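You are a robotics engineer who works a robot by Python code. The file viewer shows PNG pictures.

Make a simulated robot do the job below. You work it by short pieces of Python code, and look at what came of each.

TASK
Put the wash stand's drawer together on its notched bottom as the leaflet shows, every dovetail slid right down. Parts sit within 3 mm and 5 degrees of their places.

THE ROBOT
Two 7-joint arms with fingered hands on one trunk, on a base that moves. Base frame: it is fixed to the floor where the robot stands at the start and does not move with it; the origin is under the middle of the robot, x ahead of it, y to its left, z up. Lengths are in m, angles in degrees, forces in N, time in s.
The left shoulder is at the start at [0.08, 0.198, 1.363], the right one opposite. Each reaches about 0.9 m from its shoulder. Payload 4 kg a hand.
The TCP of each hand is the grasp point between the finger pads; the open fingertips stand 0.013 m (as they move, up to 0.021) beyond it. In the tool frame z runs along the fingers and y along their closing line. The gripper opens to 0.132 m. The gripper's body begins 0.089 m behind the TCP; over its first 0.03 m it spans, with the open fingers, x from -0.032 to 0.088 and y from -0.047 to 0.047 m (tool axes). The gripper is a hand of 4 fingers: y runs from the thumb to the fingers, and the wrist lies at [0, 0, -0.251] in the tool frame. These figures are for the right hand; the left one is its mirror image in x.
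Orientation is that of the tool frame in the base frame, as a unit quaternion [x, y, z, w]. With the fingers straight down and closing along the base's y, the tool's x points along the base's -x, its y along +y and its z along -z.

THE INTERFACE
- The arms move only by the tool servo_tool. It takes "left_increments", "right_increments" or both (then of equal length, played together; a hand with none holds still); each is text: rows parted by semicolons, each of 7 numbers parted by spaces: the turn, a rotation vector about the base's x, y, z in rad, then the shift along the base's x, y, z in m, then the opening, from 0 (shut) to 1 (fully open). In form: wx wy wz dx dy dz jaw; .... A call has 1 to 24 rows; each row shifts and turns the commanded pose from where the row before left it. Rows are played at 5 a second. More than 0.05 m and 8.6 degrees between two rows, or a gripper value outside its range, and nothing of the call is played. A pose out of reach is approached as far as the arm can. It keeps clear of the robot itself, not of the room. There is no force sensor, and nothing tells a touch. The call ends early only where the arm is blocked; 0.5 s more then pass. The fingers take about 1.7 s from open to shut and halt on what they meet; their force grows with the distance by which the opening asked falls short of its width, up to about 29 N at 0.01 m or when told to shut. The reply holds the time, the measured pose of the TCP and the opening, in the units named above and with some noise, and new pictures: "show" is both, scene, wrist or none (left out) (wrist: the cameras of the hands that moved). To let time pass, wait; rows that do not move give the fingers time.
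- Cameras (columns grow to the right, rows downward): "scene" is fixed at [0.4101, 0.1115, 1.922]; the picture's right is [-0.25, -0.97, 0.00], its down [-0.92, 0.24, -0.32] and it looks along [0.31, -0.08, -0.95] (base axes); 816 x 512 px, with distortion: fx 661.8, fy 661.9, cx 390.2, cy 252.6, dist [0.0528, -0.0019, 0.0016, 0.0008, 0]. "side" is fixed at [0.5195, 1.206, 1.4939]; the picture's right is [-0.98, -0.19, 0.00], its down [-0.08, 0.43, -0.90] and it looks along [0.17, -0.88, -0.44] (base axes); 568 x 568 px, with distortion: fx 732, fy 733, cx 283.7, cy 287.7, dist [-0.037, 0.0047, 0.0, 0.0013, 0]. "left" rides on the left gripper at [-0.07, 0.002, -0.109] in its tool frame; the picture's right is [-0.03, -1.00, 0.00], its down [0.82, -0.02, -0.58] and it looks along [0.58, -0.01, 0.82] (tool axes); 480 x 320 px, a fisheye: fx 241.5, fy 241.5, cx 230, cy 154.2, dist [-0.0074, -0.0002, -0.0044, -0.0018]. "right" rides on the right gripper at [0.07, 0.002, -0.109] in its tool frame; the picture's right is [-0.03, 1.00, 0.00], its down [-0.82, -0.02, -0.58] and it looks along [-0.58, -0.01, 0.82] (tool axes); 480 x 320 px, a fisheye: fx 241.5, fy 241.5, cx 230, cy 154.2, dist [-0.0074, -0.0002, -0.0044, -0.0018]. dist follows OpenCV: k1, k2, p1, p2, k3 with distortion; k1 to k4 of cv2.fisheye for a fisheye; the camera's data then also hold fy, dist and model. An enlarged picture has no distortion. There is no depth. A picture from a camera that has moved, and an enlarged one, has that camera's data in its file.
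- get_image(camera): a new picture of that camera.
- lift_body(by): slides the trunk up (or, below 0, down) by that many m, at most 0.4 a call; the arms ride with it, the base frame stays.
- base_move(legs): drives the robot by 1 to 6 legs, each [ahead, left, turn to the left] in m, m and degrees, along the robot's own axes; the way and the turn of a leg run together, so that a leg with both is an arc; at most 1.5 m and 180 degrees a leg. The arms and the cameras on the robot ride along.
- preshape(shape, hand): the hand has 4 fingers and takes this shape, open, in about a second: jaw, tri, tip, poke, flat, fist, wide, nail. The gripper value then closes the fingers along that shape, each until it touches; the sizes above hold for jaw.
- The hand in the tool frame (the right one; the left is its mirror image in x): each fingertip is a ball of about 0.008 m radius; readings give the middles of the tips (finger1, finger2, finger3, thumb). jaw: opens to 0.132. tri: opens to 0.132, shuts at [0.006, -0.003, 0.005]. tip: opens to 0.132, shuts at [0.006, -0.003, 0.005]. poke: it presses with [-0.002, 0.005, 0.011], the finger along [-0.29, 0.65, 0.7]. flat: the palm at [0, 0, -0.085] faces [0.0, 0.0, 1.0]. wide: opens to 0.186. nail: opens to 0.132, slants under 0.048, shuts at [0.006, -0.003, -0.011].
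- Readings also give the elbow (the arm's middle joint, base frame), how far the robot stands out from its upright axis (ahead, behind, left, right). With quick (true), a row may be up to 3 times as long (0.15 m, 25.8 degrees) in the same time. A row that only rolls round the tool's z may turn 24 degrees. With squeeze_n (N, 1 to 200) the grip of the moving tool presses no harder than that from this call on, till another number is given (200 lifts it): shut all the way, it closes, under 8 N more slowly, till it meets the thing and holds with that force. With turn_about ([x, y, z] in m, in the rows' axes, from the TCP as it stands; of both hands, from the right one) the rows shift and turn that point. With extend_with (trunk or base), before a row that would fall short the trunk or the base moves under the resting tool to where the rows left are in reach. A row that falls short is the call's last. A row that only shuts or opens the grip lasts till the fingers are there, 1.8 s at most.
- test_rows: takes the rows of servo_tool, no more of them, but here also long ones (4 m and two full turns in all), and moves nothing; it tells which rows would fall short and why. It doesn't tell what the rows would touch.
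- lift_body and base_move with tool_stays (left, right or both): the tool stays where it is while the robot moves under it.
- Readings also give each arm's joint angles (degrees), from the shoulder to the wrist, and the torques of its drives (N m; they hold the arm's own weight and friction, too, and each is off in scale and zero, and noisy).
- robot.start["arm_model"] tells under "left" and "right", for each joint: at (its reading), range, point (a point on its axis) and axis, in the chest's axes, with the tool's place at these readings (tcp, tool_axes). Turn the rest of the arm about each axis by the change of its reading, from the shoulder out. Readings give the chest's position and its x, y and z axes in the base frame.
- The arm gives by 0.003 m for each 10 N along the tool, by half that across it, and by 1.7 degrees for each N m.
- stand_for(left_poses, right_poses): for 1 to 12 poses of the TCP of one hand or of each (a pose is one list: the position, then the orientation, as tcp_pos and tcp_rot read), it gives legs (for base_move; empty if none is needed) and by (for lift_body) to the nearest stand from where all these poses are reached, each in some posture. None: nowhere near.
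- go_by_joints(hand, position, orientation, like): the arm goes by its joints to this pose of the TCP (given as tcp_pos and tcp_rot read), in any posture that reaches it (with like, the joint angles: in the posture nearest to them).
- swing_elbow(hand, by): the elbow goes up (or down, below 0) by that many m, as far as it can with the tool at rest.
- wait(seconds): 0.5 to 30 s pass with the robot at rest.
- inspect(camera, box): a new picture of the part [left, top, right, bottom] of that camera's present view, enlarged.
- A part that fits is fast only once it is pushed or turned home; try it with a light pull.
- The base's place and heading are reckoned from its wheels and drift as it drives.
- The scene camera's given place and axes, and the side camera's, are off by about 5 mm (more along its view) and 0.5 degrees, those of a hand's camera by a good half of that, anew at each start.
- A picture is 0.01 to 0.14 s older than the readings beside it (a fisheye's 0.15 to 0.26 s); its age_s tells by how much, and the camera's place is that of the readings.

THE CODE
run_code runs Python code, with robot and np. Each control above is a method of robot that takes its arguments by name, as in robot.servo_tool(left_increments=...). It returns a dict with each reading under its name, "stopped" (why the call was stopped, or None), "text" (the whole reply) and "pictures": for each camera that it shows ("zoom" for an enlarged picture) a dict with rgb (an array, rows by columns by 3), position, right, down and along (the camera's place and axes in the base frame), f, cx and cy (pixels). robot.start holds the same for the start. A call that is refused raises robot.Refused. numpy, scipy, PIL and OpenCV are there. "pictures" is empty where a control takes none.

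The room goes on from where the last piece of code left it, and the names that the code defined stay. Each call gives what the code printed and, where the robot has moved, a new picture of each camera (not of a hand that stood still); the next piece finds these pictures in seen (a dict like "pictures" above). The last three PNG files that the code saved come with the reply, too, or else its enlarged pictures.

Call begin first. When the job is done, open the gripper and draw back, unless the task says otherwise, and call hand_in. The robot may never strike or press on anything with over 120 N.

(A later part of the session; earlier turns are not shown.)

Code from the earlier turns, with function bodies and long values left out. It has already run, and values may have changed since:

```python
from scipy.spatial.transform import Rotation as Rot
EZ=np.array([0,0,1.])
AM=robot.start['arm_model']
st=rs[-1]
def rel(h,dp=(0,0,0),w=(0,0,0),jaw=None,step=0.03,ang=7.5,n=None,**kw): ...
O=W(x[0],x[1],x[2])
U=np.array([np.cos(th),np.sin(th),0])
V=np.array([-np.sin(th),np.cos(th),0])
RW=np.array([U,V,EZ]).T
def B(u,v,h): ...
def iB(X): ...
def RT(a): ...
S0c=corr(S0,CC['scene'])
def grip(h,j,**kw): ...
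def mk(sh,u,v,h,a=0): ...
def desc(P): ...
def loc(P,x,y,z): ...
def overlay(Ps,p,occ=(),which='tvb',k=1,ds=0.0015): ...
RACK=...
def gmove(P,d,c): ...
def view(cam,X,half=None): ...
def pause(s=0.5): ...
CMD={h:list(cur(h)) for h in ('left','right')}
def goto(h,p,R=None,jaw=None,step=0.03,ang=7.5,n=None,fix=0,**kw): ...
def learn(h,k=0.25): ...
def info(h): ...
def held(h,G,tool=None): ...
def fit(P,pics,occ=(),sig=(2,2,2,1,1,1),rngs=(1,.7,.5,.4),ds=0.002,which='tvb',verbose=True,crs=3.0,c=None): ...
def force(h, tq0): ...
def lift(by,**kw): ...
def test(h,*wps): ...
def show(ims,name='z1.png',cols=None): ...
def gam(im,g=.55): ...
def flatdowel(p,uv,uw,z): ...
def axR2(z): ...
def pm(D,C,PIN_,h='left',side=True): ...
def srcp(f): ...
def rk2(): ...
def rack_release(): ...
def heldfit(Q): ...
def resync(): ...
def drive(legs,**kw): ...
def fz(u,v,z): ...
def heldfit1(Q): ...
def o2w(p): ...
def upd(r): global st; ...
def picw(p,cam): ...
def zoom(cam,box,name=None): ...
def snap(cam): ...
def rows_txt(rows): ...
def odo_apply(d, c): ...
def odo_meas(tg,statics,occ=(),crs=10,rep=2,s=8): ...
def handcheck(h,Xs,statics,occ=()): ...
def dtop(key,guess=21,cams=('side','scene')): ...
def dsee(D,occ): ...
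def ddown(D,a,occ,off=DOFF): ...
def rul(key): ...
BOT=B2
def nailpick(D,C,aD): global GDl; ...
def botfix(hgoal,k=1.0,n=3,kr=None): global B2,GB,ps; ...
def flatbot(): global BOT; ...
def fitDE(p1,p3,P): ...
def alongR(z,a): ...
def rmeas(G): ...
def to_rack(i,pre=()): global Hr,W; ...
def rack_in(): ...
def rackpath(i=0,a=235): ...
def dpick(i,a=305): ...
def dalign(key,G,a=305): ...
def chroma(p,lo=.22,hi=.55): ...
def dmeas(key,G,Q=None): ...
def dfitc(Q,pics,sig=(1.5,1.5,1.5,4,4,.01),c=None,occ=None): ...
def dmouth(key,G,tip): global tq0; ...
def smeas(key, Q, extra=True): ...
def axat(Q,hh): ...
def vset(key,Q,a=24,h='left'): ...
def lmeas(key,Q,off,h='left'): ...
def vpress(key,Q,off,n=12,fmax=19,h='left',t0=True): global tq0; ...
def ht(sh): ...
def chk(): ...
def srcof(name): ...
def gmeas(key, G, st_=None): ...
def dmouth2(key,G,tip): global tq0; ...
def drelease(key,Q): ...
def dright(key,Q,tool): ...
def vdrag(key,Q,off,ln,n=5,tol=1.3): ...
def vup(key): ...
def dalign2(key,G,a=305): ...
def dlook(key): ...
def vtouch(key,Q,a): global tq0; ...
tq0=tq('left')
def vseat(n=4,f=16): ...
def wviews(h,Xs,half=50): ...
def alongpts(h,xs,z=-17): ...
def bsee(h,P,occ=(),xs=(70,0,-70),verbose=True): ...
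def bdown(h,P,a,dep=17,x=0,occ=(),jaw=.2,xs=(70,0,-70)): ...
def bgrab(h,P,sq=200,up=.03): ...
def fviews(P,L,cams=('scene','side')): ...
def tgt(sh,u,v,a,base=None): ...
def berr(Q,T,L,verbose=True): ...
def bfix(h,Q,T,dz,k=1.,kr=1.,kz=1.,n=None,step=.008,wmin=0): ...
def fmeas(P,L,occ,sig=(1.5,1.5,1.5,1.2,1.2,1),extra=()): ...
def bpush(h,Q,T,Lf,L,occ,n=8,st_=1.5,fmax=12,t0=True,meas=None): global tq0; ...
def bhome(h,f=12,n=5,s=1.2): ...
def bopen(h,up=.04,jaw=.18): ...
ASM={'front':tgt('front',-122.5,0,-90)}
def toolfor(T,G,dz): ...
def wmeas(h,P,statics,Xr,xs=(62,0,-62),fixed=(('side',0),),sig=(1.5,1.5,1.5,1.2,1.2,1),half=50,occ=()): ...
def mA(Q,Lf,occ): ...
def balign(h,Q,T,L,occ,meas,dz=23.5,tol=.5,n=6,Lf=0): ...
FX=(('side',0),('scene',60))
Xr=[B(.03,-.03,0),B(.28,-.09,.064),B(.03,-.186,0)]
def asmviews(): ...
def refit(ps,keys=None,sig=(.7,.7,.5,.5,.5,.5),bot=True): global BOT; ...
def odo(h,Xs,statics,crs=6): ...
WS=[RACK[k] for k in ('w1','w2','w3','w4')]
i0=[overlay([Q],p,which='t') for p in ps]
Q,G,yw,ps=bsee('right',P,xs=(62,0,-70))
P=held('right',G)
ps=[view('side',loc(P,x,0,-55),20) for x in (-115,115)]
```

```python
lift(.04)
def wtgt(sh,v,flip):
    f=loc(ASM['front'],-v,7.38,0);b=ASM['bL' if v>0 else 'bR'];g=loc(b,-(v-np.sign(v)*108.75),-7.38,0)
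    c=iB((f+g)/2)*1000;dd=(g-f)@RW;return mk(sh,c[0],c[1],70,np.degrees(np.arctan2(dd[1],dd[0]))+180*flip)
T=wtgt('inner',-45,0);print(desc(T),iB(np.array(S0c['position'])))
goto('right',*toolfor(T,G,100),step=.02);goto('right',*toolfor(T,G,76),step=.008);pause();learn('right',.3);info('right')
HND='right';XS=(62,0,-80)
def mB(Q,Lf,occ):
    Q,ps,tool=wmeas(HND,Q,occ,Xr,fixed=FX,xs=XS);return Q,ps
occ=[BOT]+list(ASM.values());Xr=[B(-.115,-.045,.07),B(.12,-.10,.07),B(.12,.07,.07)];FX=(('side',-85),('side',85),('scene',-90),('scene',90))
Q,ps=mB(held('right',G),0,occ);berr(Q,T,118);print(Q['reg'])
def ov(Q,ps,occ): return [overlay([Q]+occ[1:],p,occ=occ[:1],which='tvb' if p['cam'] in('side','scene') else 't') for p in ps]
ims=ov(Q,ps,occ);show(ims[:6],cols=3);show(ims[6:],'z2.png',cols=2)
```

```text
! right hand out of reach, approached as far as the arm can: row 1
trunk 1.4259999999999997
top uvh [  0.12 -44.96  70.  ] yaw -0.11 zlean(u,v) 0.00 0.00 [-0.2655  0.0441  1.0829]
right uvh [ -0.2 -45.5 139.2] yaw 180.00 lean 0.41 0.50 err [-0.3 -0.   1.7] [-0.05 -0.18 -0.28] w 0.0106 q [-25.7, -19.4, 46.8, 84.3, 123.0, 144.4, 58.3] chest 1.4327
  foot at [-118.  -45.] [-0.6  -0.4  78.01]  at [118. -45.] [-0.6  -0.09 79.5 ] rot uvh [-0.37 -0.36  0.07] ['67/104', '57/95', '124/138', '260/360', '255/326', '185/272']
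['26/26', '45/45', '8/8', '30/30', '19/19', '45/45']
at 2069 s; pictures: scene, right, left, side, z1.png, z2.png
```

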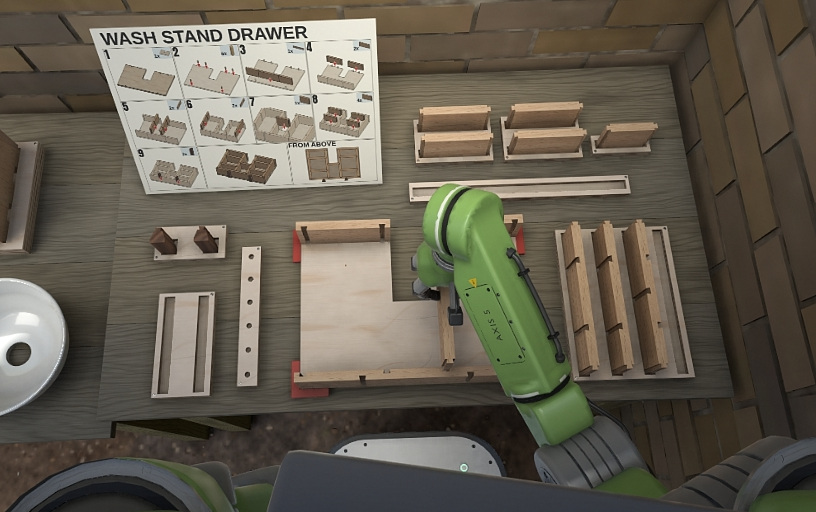

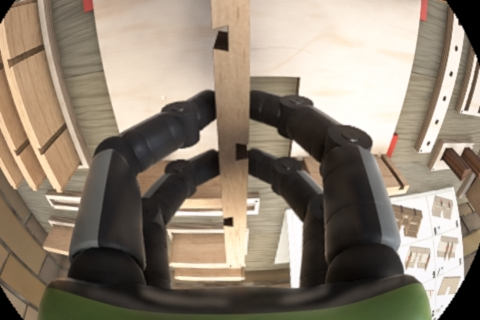

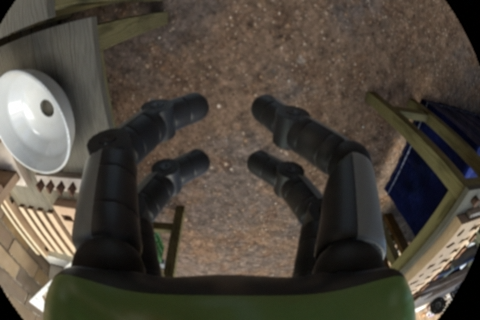

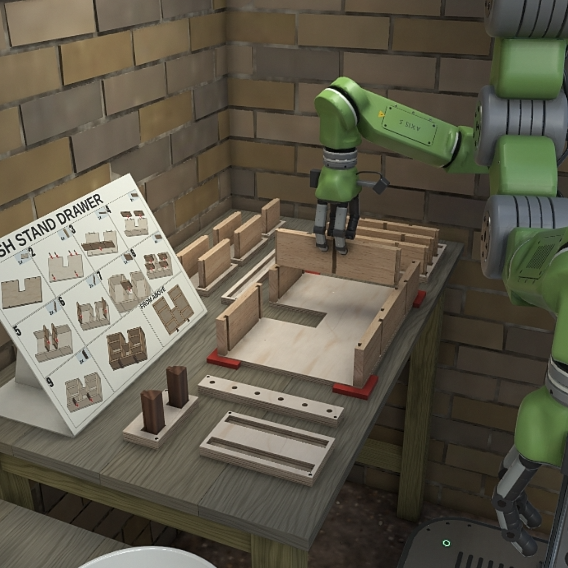

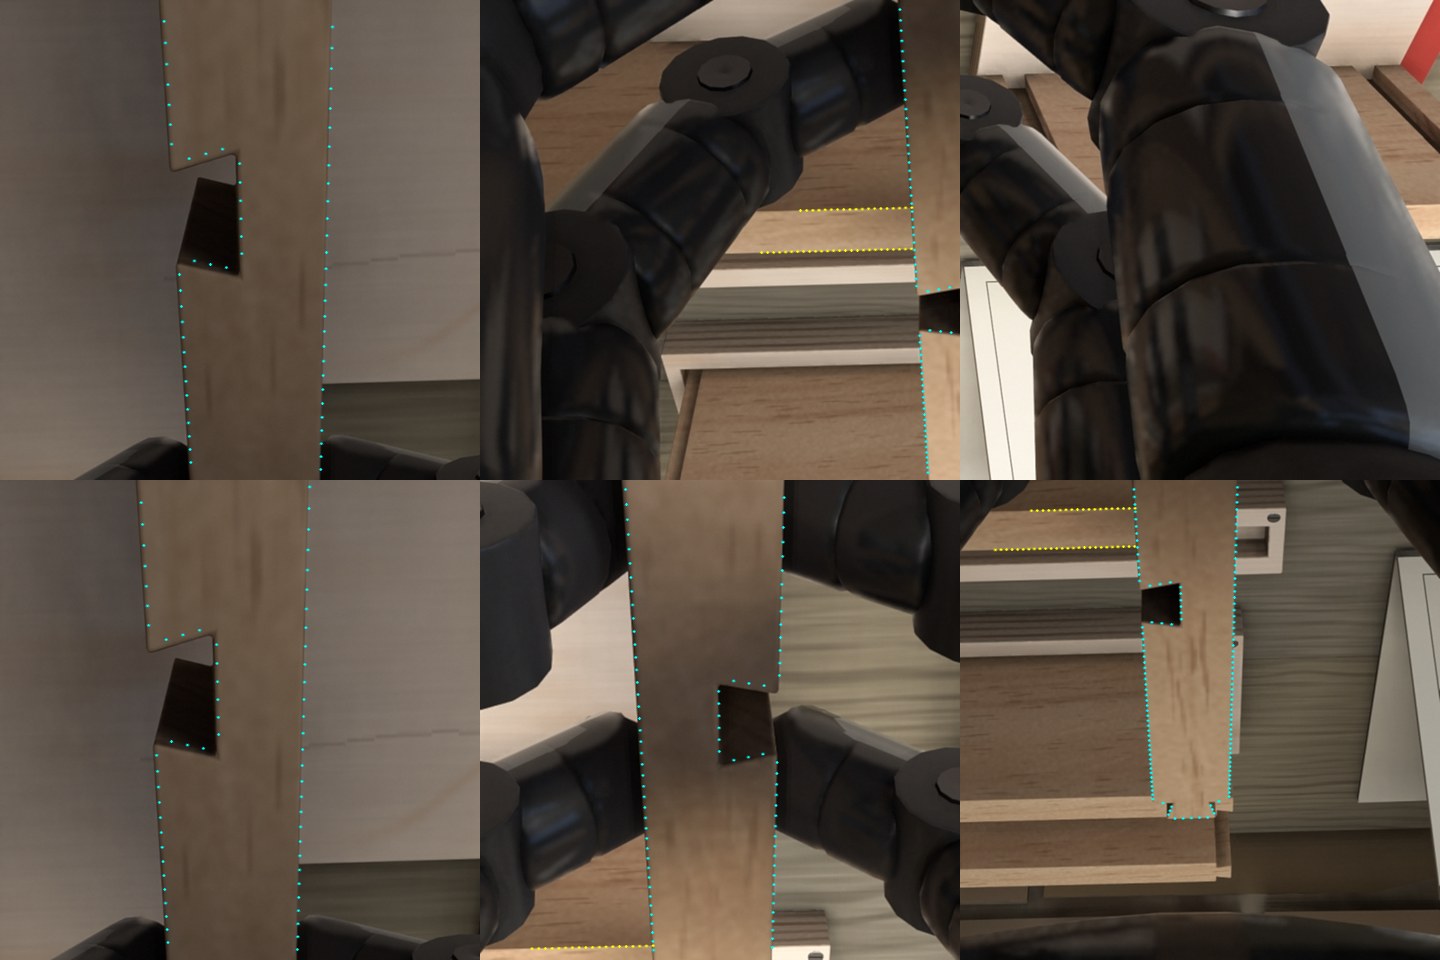

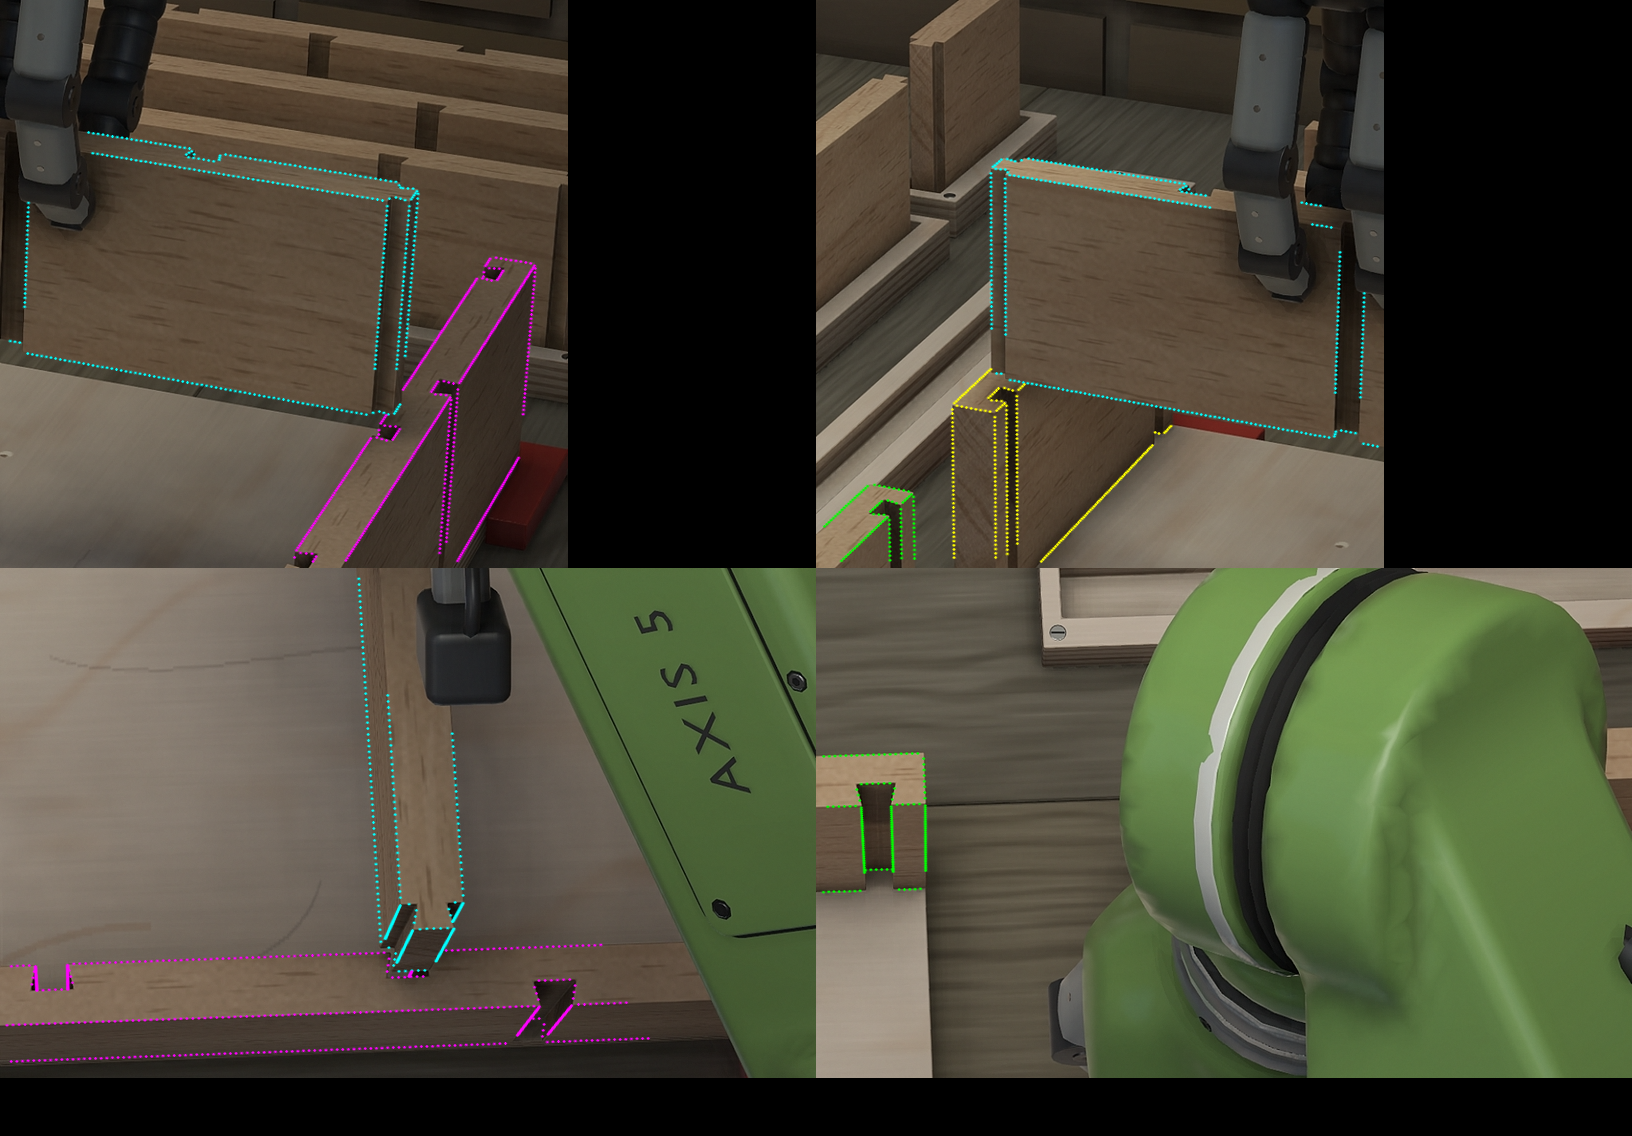

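```python
def mF(Q,Lf,occ,sig=(1.5,1.5,1.5,1,1,1)):
    ps=[view(c,loc(Q,x,0,-35)) for c,x in FX]
    Q=fit(Q,ps,occ=occ,sig=sig,crs=2,verbose=False,ds=.0012,rngs=(1,.7,.5,.35));return Q,ps
FX=(('side',-85),('side',85),('scene',-70))
Q,ps=mF(Q,0,occ);berr(Q,T,118)
def walign(h,Q,T,L,occ,meas,dz=72,tol=.3,n=8):
    for k in range(n):
        Q=bfix(h,Q,T,dz,k=.7,kr=.7,kz=.8,wmin=.07)
        Q,ps=meas(Q,0,occ);e,w=berr(Q,T,L)
        if abs(e[:,:2]).max()<tol and abs(w[:2]).max()<.35 and e[:,2].mean()<dz+.8: break
    return Q,ps,e,w
Q,ps,e,w=walign('right',Q,T,118,occ,mF,dz=72.5)
show(ov(Q,ps,occ))
```

```text
foot at [-118.  -45.] [-0.62 -0.64 78.12]  at [118. -45.] [-0.62 -0.11 79.65] rot uvh [-0.75 -0.37  0.13] ['421/447', '360/407', '209/341']
  foot at [-118.  -45.] [-0.2  -0.19 73.77]  at [118. -45.] [-0.2   0.31 73.27] rot uvh [-0.22  0.12  0.12] ['426/447', '391/411', '219/346']
  foot at [-118.  -45.] [-0.17 -1.19 73.13]  at [118. -45.] [-0.17 -0.67 72.63] rot uvh [-0.25  0.12  0.13] ['423/447', '398/413', '214/340']
  foot at [-118.  -45.] [ 0.07  0.81 72.66]  at [118. -45.] [ 0.07  1.39 72.04] rot uvh [0.22 0.15 0.14] ['420/447', '392/407', '225/350']
  foot at [-118.  -45.] [ 0.19 -0.26 71.89]  at [118. -45.] [ 0.19  0.3  73.13] rot uvh [ 0.14 -0.3   0.14] ['424/449', '393/409', '215/348']
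at 2074 s; pictures: scene, right, side, z1.png
```

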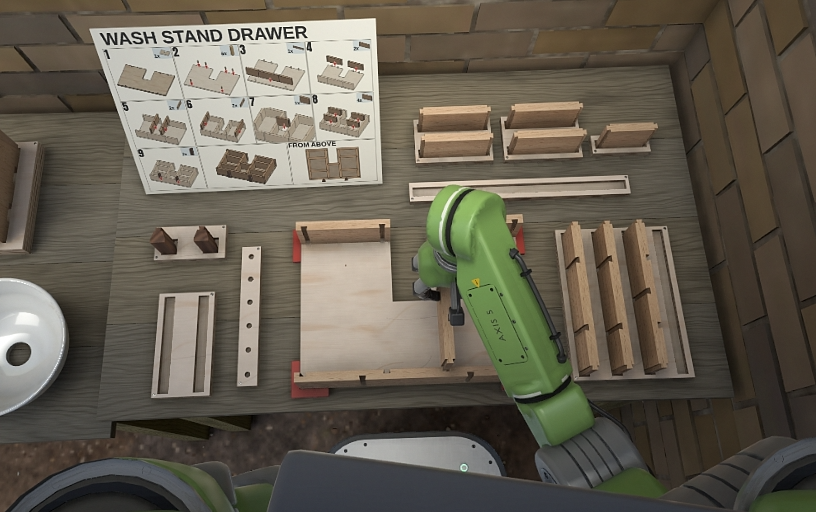

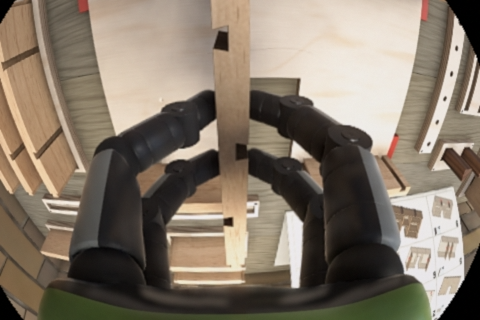

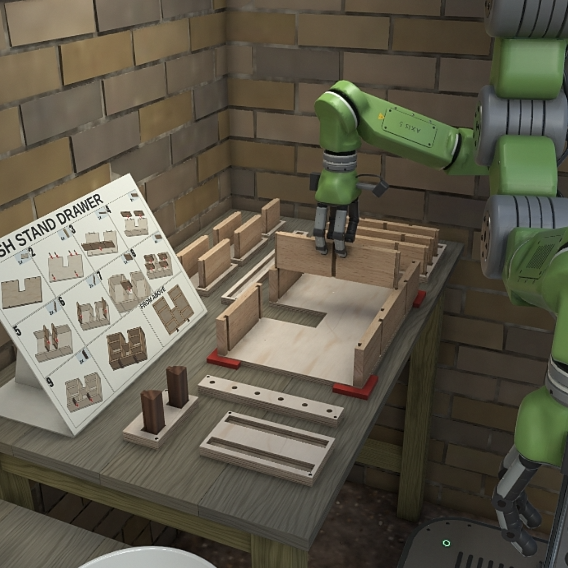

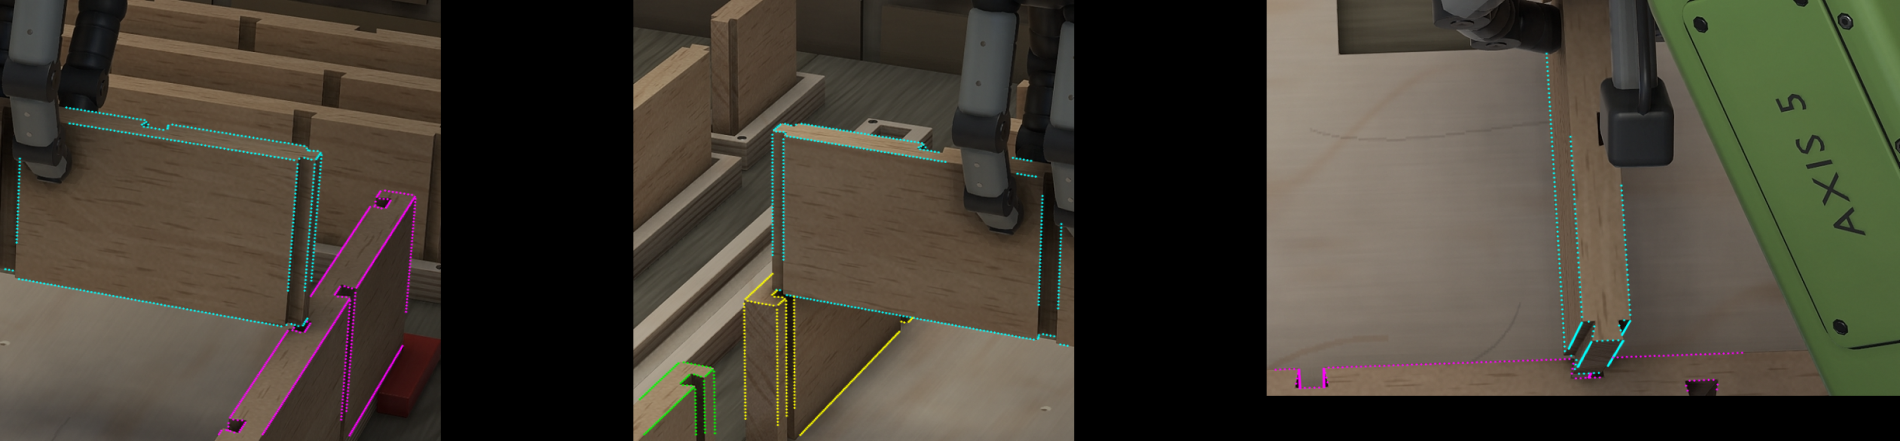

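```python
Q,ps,e,w,F=bpush('right',Q,T,0,118,occ,n=5,st_=1.3,fmax=3,meas=mF)
show(ov(Q,ps,occ))
```

```text
F [ 1.   0.7 -0.8]  foot at [-118.  -45.] [ 0.76 -0.38 70.14]  at [118. -45.] [ 0.76  0.17 71.43] rot uvh [ 0.14 -0.31  0.13] ['425/447', '390/408', '221/343']
F [ 0.6  0.6 -0.6]  foot at [-118.  -45.] [ 0.14 -0.52 68.89]  at [118. -45.] [ 0.13  0.15 70.08] rot uvh [ 0.12 -0.29  0.16] ['417/444', '395/408', '215/345']
F [ 0.4  0.  -0.3]  foot at [-118.  -45.] [ 0.11 -0.61 67.32]  at [118. -45.] [ 0.11 -0.42 68.42] rot uvh [-0.   -0.27  0.05] ['418/437', '396/405', '211/340']
F [ 0.6  0.6 -0.5]  foot at [-118.  -45.] [ 0.29 -0.59 67.15]  at [118. -45.] [ 0.29 -0.41 67.04] rot uvh [0.1  0.03 0.04] ['405/435', '397/418', '253/375']
F [ 0.8  0.4 -0.7]  foot at [-118.  -45.] [ 0.15 -0.58 65.72]  at [118. -45.] [ 0.15 -0.41 66.78] rot uvh [ 0.12 -0.26  0.04] ['409/436', '399/410', '236/365']
at 2079 s; pictures: scene, right, side, z1.png
```

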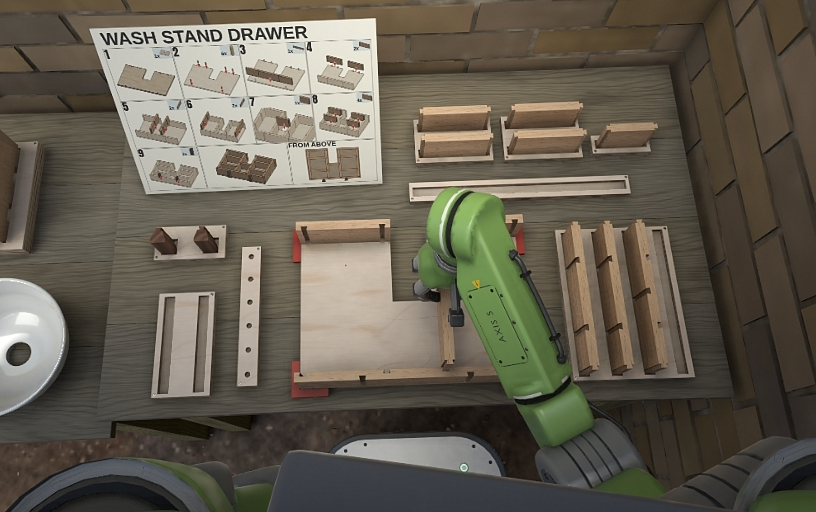

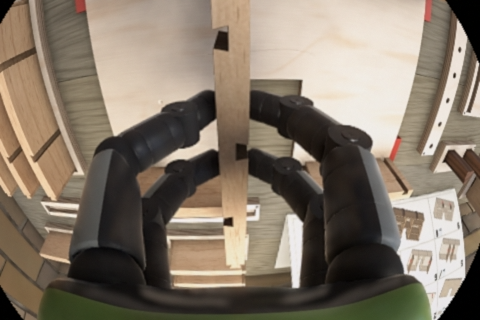

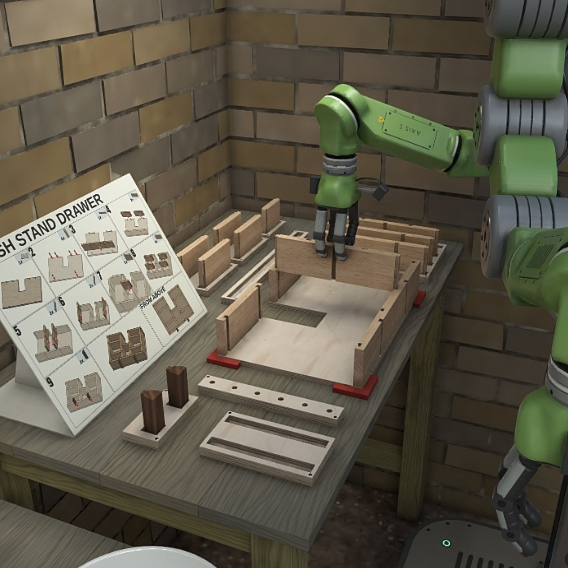

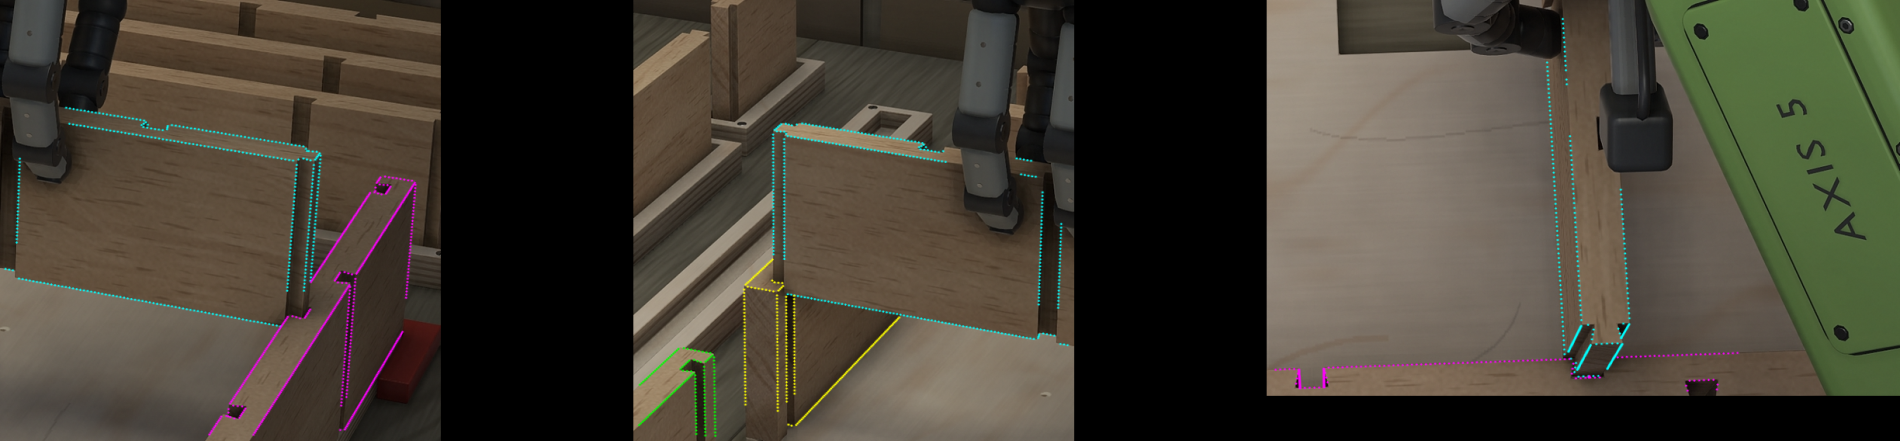

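```python
def wslide(h,Q,T,L,occ,meas,fmax=7,n=24,s=4.,verbose=1):
    for k in range(n):
        e,w=berr(Q,T,L,False);z=e[:,2].min()
        if e[:,2].mean()<.5: break
        dz=min(s,max(z-1,1.2));c=e[:,:2].mean(0);c=np.where(abs(c)>.25,np.clip(-c*.5,-.3,.3),0)
        rel(h,RW@np.r_[c,-dz]/1000,n=2 if dz<3 else 3);pause();F=force(h,tq0);Q=dict(Q);Q['t']=Q['t']-EZ*dz/1000*.9
        Q,ps=meas(Q,0,occ);e,w=berr(Q,T,L,False);print('F',np.round(F,1),np.round(e[0],2),np.round(e[1],2),'rot',np.round(w,2))
        if np.linalg.norm(F)>fmax or abs(w[:2]).max()>1.3: break
    return Q,ps,e,w,F
Q,ps,e,w,F=wslide('right',Q,T,118,occ,mF)
show(ov(Q,ps,occ))
```

```text
F [ 0.7  0.4 -1.1] [ 0.13 -0.6  60.08] [ 0.13  0.02 61.46] rot [-0.04 -0.34  0.15]
F [ 0.6 -0.2 -0.3] [ 0.04 -0.6  56.82] [ 0.03 -0.12 58.43] rot [-0.18 -0.39  0.12]
F [ 1.2  0.4 -0.5] [-0.13 -0.61 53.07] [-0.14  0.04 55.16] rot [-0.08 -0.51  0.16]
F [-0.  -1.6 -0.4] [ 0.49 -0.72 49.91] [ 0.49  0.06 50.37] rot [-0.79 -0.11  0.19]
F [ 1.9  0.9 -1.7] [-0.   -0.69 45.31] [-0.01 -0.03 46.9 ] rot [-0.68 -0.39  0.16]
F [ 0.4 -3.   1.3] [-0.18 -0.67 41.74] [-0.18  0.1  43.43] rot [-0.96 -0.41  0.18]
F [ 1.1 -2.9  1.2] [-0.33 -0.58 37.79] [-0.34 -0.08 38.99] rot [-0.86 -0.29  0.12]
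F [-0.1 -2.9  1.2] [ 0.13 -0.56 33.52] [ 0.12  0.06 34.75] rot [-0.84 -0.3   0.15]
F [ 0.1 -3.3  1.6] [ 0.08 -0.58 29.66] [ 0.08  0.07 30.88] rot [-0.84 -0.3   0.16]
F [ 0.8 -1.5  0.6] [-0.43 -0.61 26.19] [-0.43 -0.24 27.65] rot [-0.73 -0.35  0.09]
F [ 0.4 -3.2  1.5] [-0.12 -0.58 22.36] [-0.12 -0.13 23.53] rot [-0.8  -0.28  0.11]
F [-0.6 -3.8  2.5] [-0.12 -0.65 18.91] [-0.12 -0.06 19.83] rot [-0.84 -0.22  0.14]
F [ 0.8 -3.4  1.6] [-0.17 -0.65 14.72] [-0.17  0.02 15.98] rot [-0.85 -0.3   0.16]
F [ 1.  -3.3  1.5] [-0.33 -0.26 10.79] [-0.33  0.36 11.75] rot [-0.81 -0.23  0.15]
F [-0.4 -4.2  1.9] [ 0.02 -0.16  7.47] [0.01 0.34 8.57] rot [-1.   -0.27  0.12]
F [-0.7 -3.6  2.3] [ 0.07 -0.31  2.69] [0.06 0.29 3.94] rot [-1.08 -0.3   0.14]
F [-0.1 -3.3  1.7] [ 0.04 -0.34  1.12] [0.04 0.26 2.38] rot [-1.11 -0.31  0.14]
F [-0.5 -4.2  3.2] [-0.16  0.37  0.03] [-0.17  0.41  0.85] rot [-0.58 -0.2   0.01]
at 2104 s; pictures: scene, right, side, z1.png
```

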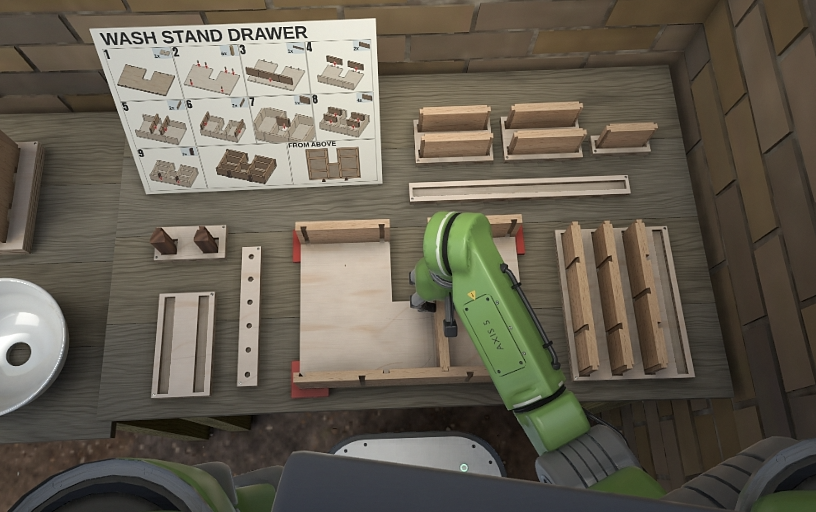

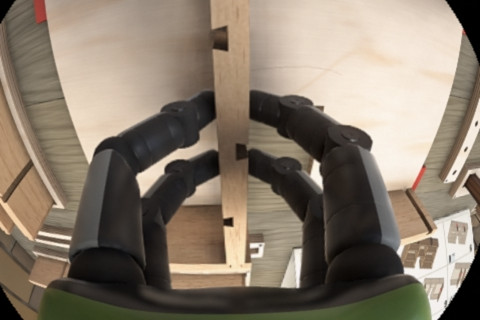

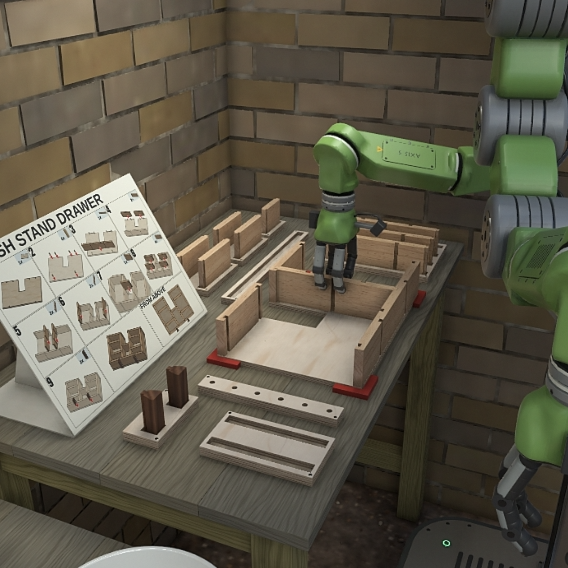

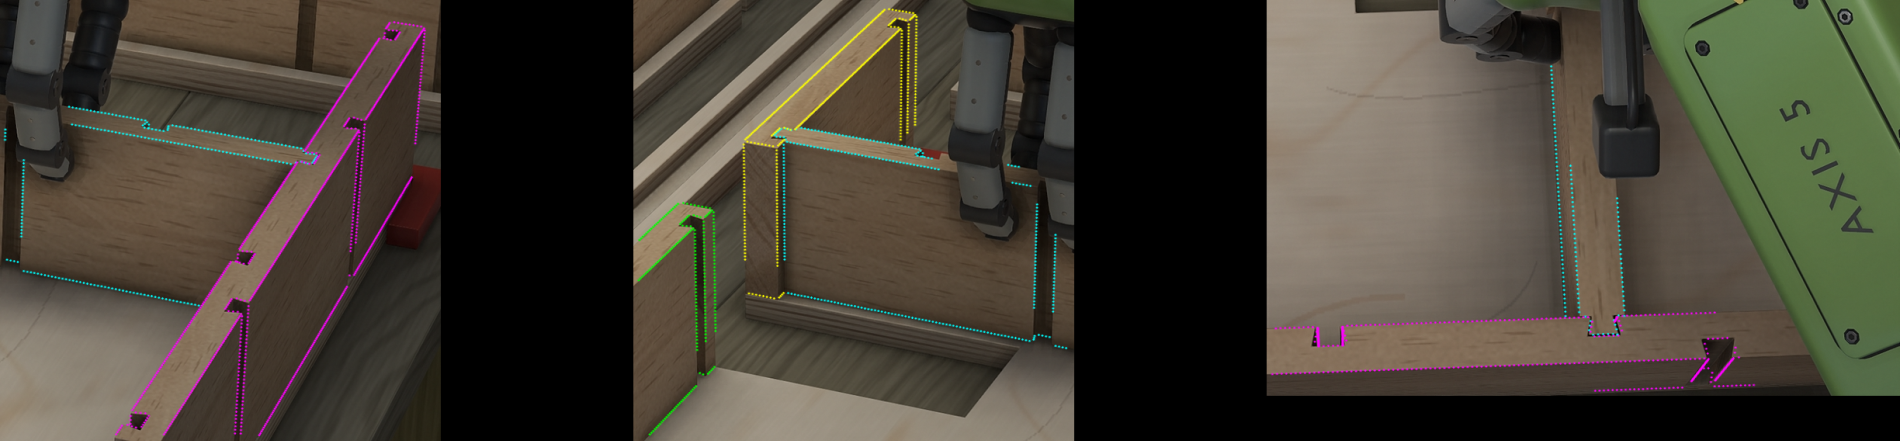

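```python
rel('right',-V*.0018,n=3);pause();print(force('right',tq0))
tot=bhome('right',f=9);Q,ps=mF(Q,0,occ);e,w=berr(Q,T,118)
rel('right',EZ*(tot-.5)/1000,n=3);pause();print(force('right',tq0))
bopen('right',.055,.17);ASM['iR']=Q
goto('right',B(-.005,-.376,.125),RT(180));pause()
ps=asmviews();refit(ps)
```

```text
[0.1581 0.4565 0.7144]
F [-0.3  0.5  2.6]
F [-0.3  3.6  3.5]
F [-2.  -0.2  9.3]
  foot at [-118.  -45.] [-0.32  0.33  0.02]  at [118. -45.] [-0.32  0.4  -0.07] rot uvh [-0.47  0.02  0.02] ['265/281', '346/360', '123/165']
[-1.2539  0.0071  1.2659]
BOT top uvh [0.1  0.55 0.  ] yaw 0.02 zlean(u,v) 0.00 0.00
front top uvh [-122.29    0.93   69.76] yaw -90.06 zlean(u,v) 0.28 -0.08 [2080 2545]
bL top uvh [122.38 109.11  70.12] yaw -90.21 zlean(u,v) -0.07 0.05 [1303 1343]
bR top uvh [ 122.56 -107.93   70.21] yaw -89.96 zlean(u,v) -0.07 -0.07 [1092 1189]
iR top uvh [  0.35 -43.99  70.14] yaw -0.05 zlean(u,v) 0.01 0.47 [1967 2180]
at 2119 s; pictures: scene, right, side, 4744_zoom.png, 4745_zoom.png, 4746_zoom.png
```

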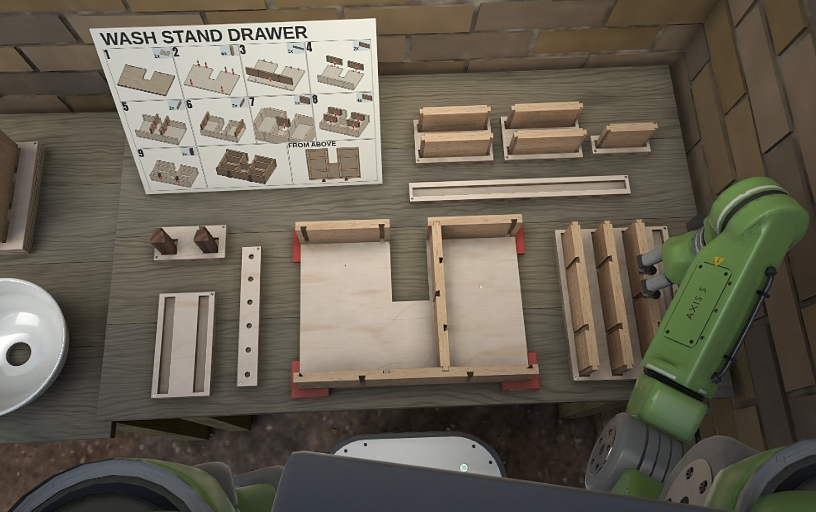

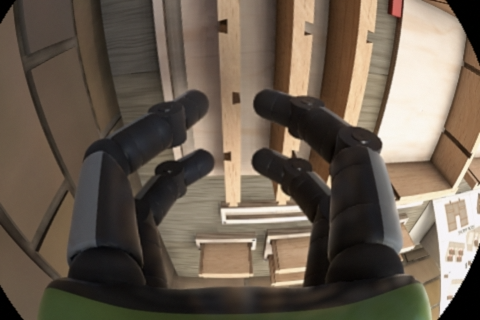

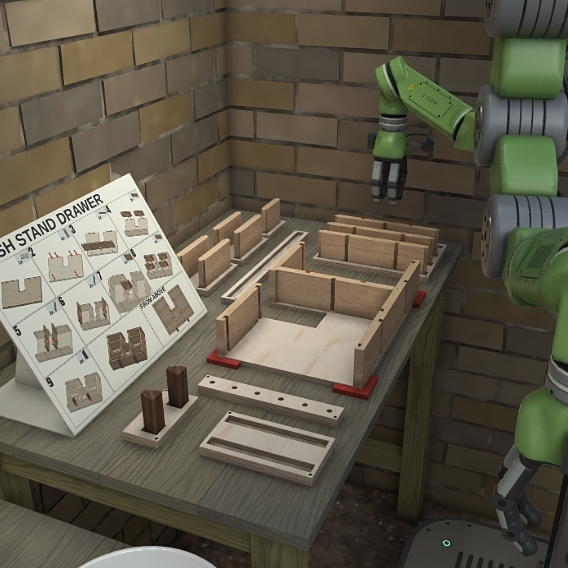

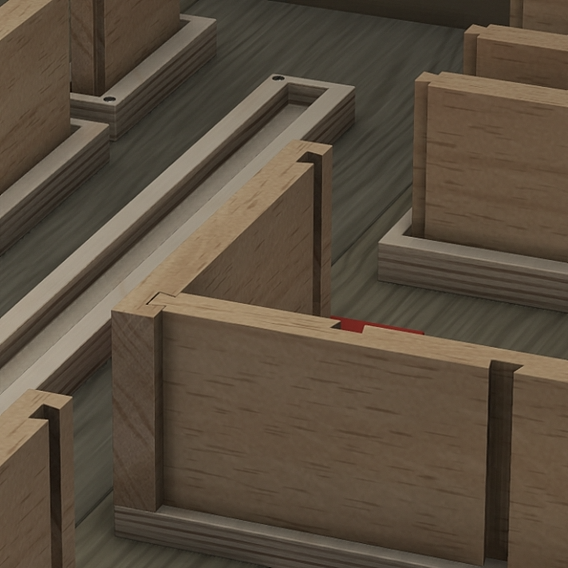

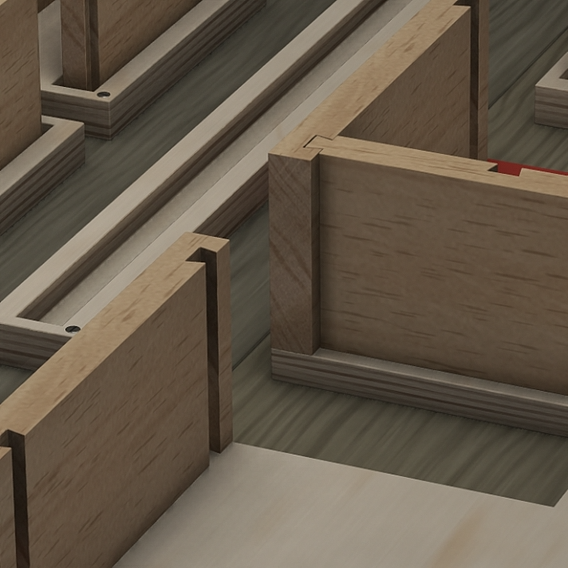

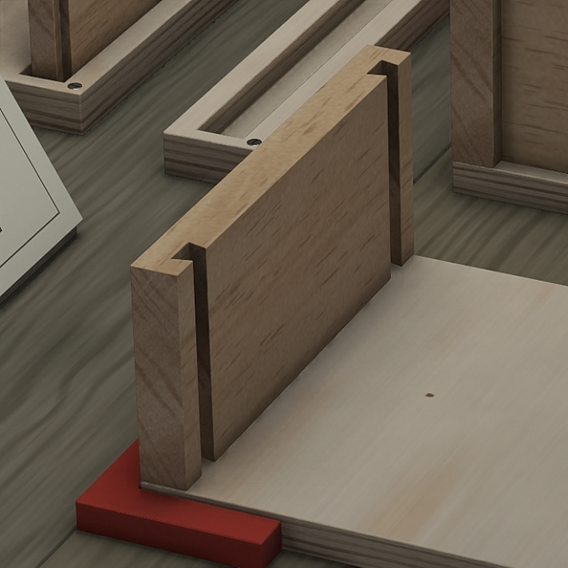

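```python
def biased(T,b=-.35):
    T=dict(T);T['R']=Rot.from_rotvec(U*np.radians(b)).as_matrix()@T['R'];return T
def wslide(h,Q,T,L,occ,meas,fmax=7,n=24,s=4.,verbose=1):
    for k in range(n):
        e,w=berr(Q,T,L,False);z=e[:,2].min()
        if e[:,2].mean()<.5: break
        dz=min(s,max(z-1,1.2));F=force(h,tq0);c=np.where(abs(F[:2])>1.6,np.clip(F[:2]*.15,-.45,.45),0)
        rel(h,RW@np.r_[c,-dz]/1000,n=2 if dz<3 else 3);pause();F=force(h,tq0);Q=dict(Q);Q['t']=Q['t']-EZ*dz/1000*.9
        Q,ps=meas(Q,0,occ);e,w=berr(Q,T,L,False);print('F',np.round(F,1),np.round(e[0],2),np.round(e[1],2),'rot',np.round(w,2))
        if np.linalg.norm(F)>fmax or abs(w[:2]).max()>1.3: break
    return Q,ps,e,w,F
Q,G,ps=bdown('right',RACK['w3'],180,dep=8,jaw=.17,occ=[RACK['w2']],xs=(62,0,-70))
P=bgrab('right',Q);Q,G,yw,ps=bsee('right',P,xs=(62,0,-70));print(np.round(np.array(st['right_fingertips'])*1000,1).tolist())
rel('right',EZ*.064,step=.015);pause()
T=biased(wtgt('inner',45,1));print(desc(T))
print(test('right',(B(.01,-.15,.15),RT(200)),(B(.01,-.05,.15),RT(270)),(B(.01,.03,.15),RT(340)),toolfor(T,G,88),toolfor(T,G,0)))
goto('right',B(.01,-.2,.15),RT(180),step=.02);goto('right',B(.01,-.05,.15),RT(270),step=.02,ang=6);pause();info('right')
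goto('right',*toolfor(T,G,88),step=.02,ang=6);goto('right',*toolfor(T,G,77),step=.006);pause();learn('right',.3);info('right')
occ=[BOT]+list(ASM.values());FX=(('side',-85),('side',85),('scene',70))
Q,ps=mF(held('right',G),0,occ);berr(Q,T,118);show(ov(Q,ps,occ))
```

```text
top in tool [-2.41 -0.35 24.53] yaw 0.12 ['101/102', '120/123', '171/176']
  top in tool [ 1.69  0.13 -8.24] yaw 0.11 ['78/78', '103/109', '157/167']
  top in tool [-0.62 -0.05 -8.57] yaw 0.12 ['77/77', '99/108', '159/175']
right uvh [  -5.1 -376.3   56.8] yaw 180.12 lean 0.22 0.14 err [-1.1  0.   2.2] [ 0.1  -0.15  0.3 ] w 0.0216 q [29.4, -16.5, 40.0, 74.2, 139.0, 120.6, 19.1] chest 1.432
w 0.0109 [[18.0, 13.1, 5.0], [-18.3, 12.0, 4.4], [-17.7, -12.3, 3.3], [17.4, -11.0, 4.0]]
F [-0.6  0.4  0.4]
  top in tool [-0.47  0.59 -9.78] yaw 0.58 ['76/77', '107/107', '161/175']
[[18.0, 13.1, 5.0], [-18.3, 12.0, 4.4], [-17.7, -12.3, 3.3], [17.4, -11.0, 4.0]]
top uvh [-0.05 45.66 70.  ] yaw 179.87 zlean(u,v) -0.00 0.35
test right [ 0. 46. 60.] every row is in reach
True
right uvh [  9.9 -51.  151.9] yaw 270.04 lean -0.02 0.16 err [-0.1 -1.   1.9] [0.16 0.02 0.04] w 0.0109 q [-24.3, -26.1, 64.1, 70.3, 127.4, 138.4, -28.6] chest 1.4337999999999997
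right uvh [  1.2  46.5 138.5] yaw 0.47 lean 0.04 -0.34 err [0.6 0.3 0.9] [0.29 0.01 0.01] w 0.0109 q [-37.7, -19.7, 70.8, 50.0, 135.0, 126.4, -97.7] chest 1.4337999999999997
  foot at [118.  45.] [-0.46 -0.2  77.89]  at [-118.   46.] [-0.45  0.02 78.78] rot uvh [-0.45  0.22 -0.05] ['344/404', '402/510', '356/417']
at 2144 s; pictures: scene, right, side, z1.png
```

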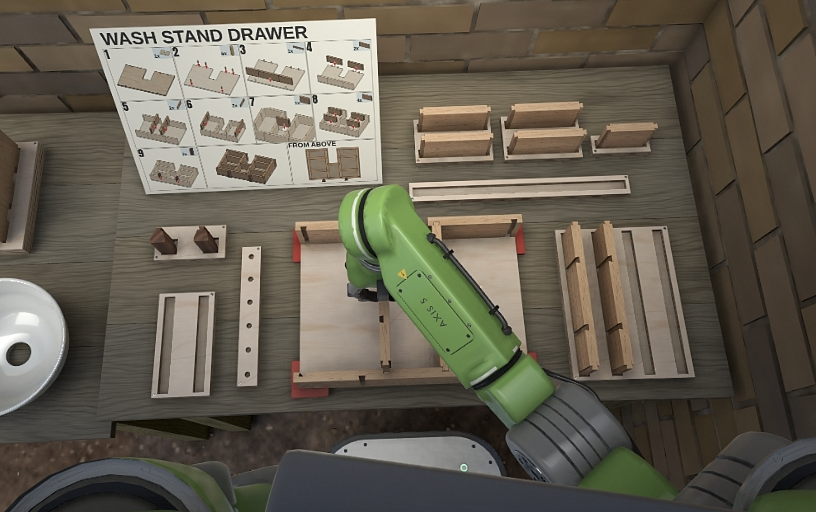

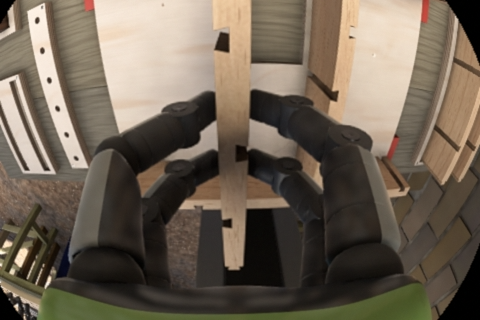

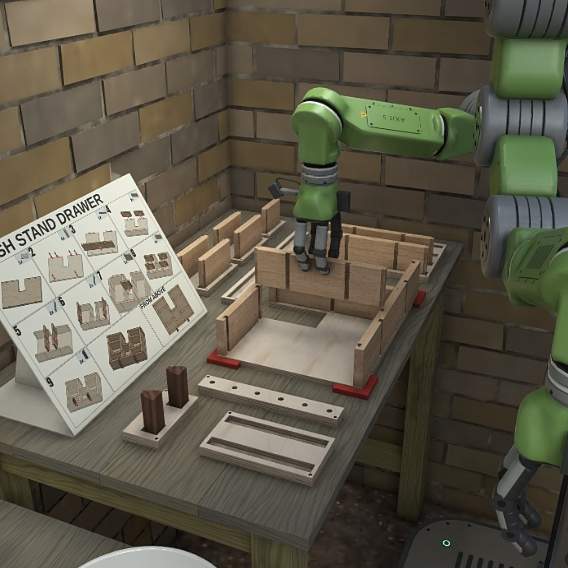

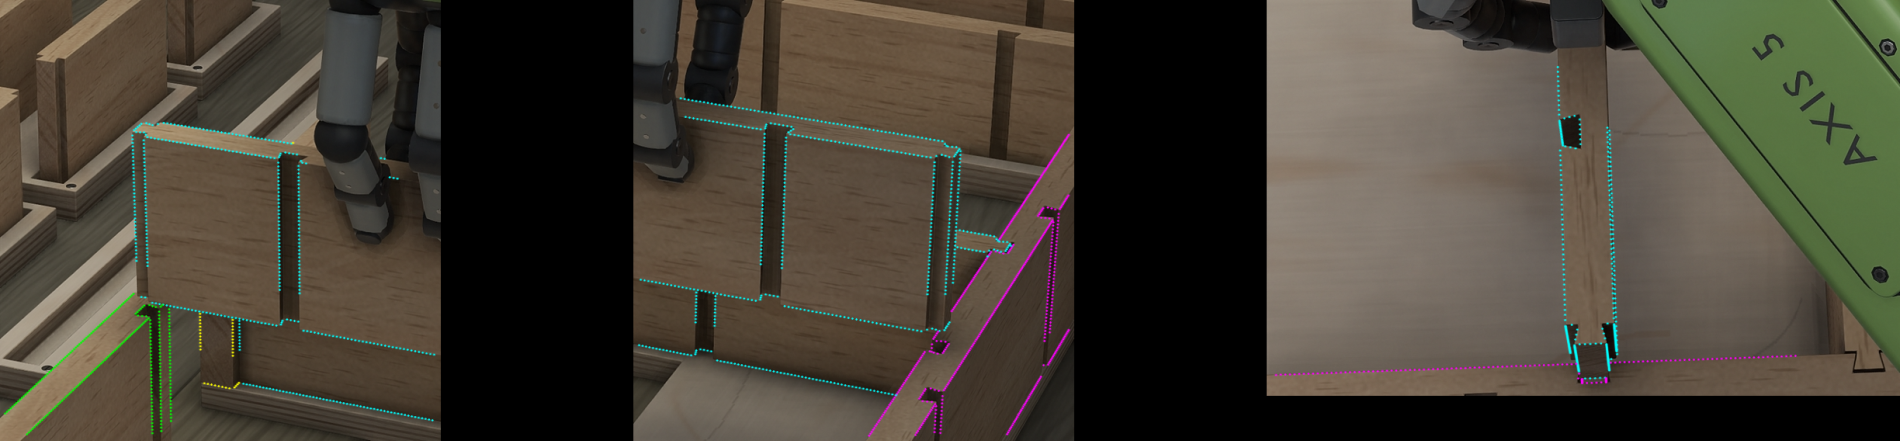

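```python
def bfix(h,Q,T,dz,k=1.,kr=1.,kz=1.,n=None,step=.008,wmin=0):
    w=Rot.from_matrix(T['R']@Q['R'].T).as_rotvec()*kr;wb=w@RW;wb[abs(wb)<np.radians(wmin)]=0;w=RW@wb
    c=loc(Q,0,0,-70);e=(loc(T,0,0,-70)+EZ*dz/1000-c)@RW*[k,k,kz]
    p0=CMD[h][0];dp=Rot.from_rotvec(w).as_matrix()@(p0-c)+c-p0+RW@e
    rel(h,dp,w,n=n or max(2,int(np.ceil(np.linalg.norm(dp)/step))));pause()
    return gmove(Q,np.r_[e,w@RW],c)
Q,ps,e,w=walign('right',Q,T,118,occ,mF,dz=72.3,tol=.35)
if abs(e[:,:2]).max()<.5:
    Q,ps,e,w,F=bpush('right',Q,T,0,118,occ,n=5,st_=1.3,fmax=3,meas=mF)
show(ov(Q,ps,occ))
```

```text
foot at [118.  45.] [-0.2   0.67 73.29]  at [-118.   46.] [-0.2   0.9  74.15] rot uvh [-0.42  0.21 -0.06] ['317/402', '408/510', '343/419']
  foot at [118.  45.] [-0.28 -0.56 73.02]  at [-118.   46.] [-0.28  0.1  72.54] rot uvh [-0.4  -0.11 -0.16] ['376/408', '446/508', '301/414']
  foot at [118.  45.] [-0.32 -0.63 73.08]  at [-118.   46.] [-0.32 -0.03 72.55] rot uvh [-0.39 -0.13 -0.15] ['389/408', '446/508', '297/414']
  foot at [118.  45.] [ 0.6  -1.14 71.53]  at [-118.   46.] [ 0.6  -0.49 71.07] rot uvh [ 0.01 -0.11 -0.16] ['390/408', '443/507', '322/431']
  foot at [118.  45.] [-0.95  0.6  71.96]  at [-118.   46.] [-0.95  0.03 73.02] rot uvh [0.   0.26 0.14] ['363/400', '422/512', '342/429']
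  foot at [118.  45.] [-0.28 -0.55 71.89]  at [-118.   46.] [-0.27 -1.1  73.01] rot uvh [-0.06  0.27  0.13] ['383/404', '435/510', '335/430']
  foot at [118.  45.] [ 0.32 -0.02 73.21]  at [-118.   46.] [ 0.33  0.05 71.79] rot uvh [-0.25 -0.35 -0.02] ['385/408', '449/507', '289/422']
F [ 0.6  0.5 -0.6]  foot at [118.  45.] [-0.2   0.22 71.83]  at [-118.   46.] [-0.19  0.23 70.43] rot uvh [-0.1  -0.34 -0.  ] ['384/403', '388/509', '310/423']
F [ 0.5  0.7 -0.6]  foot at [118.  45.] [ 0.05  0.19 69.7 ]  at [-118.   46.] [ 0.05  0.17 68.33] rot uvh [-0.11 -0.33  0.  ] ['369/402', '423/500', '311/434']
F [ 0.5  0.4 -0.4]  foot at [118.  45.] [ 0.23  0.15 68.73]  at [-118.   46.] [ 0.23  0.16 67.33] rot uvh [-0.14 -0.34 -0.  ] ['370/402', '422/499', '287/428']
F [ 0.8  0.5 -0.3]  foot at [118.  45.] [-0.13  0.29 67.35]  at [-118.   46.] [-0.13  0.27 65.9 ] rot uvh [-0.06 -0.35  0.  ] ['344/398', '402/499', '319/416']
F [ 1.3  0.2 -0.1]  foot at [118.  45.] [-0.17  0.51 65.89]  at [-118.   46.] [-0.16  0.13 64.34] rot uvh [-0.02 -0.38  0.09] ['349/407', '387/497', '350/421']
at 2158 s; pictures: scene, right, side, z1.png
```

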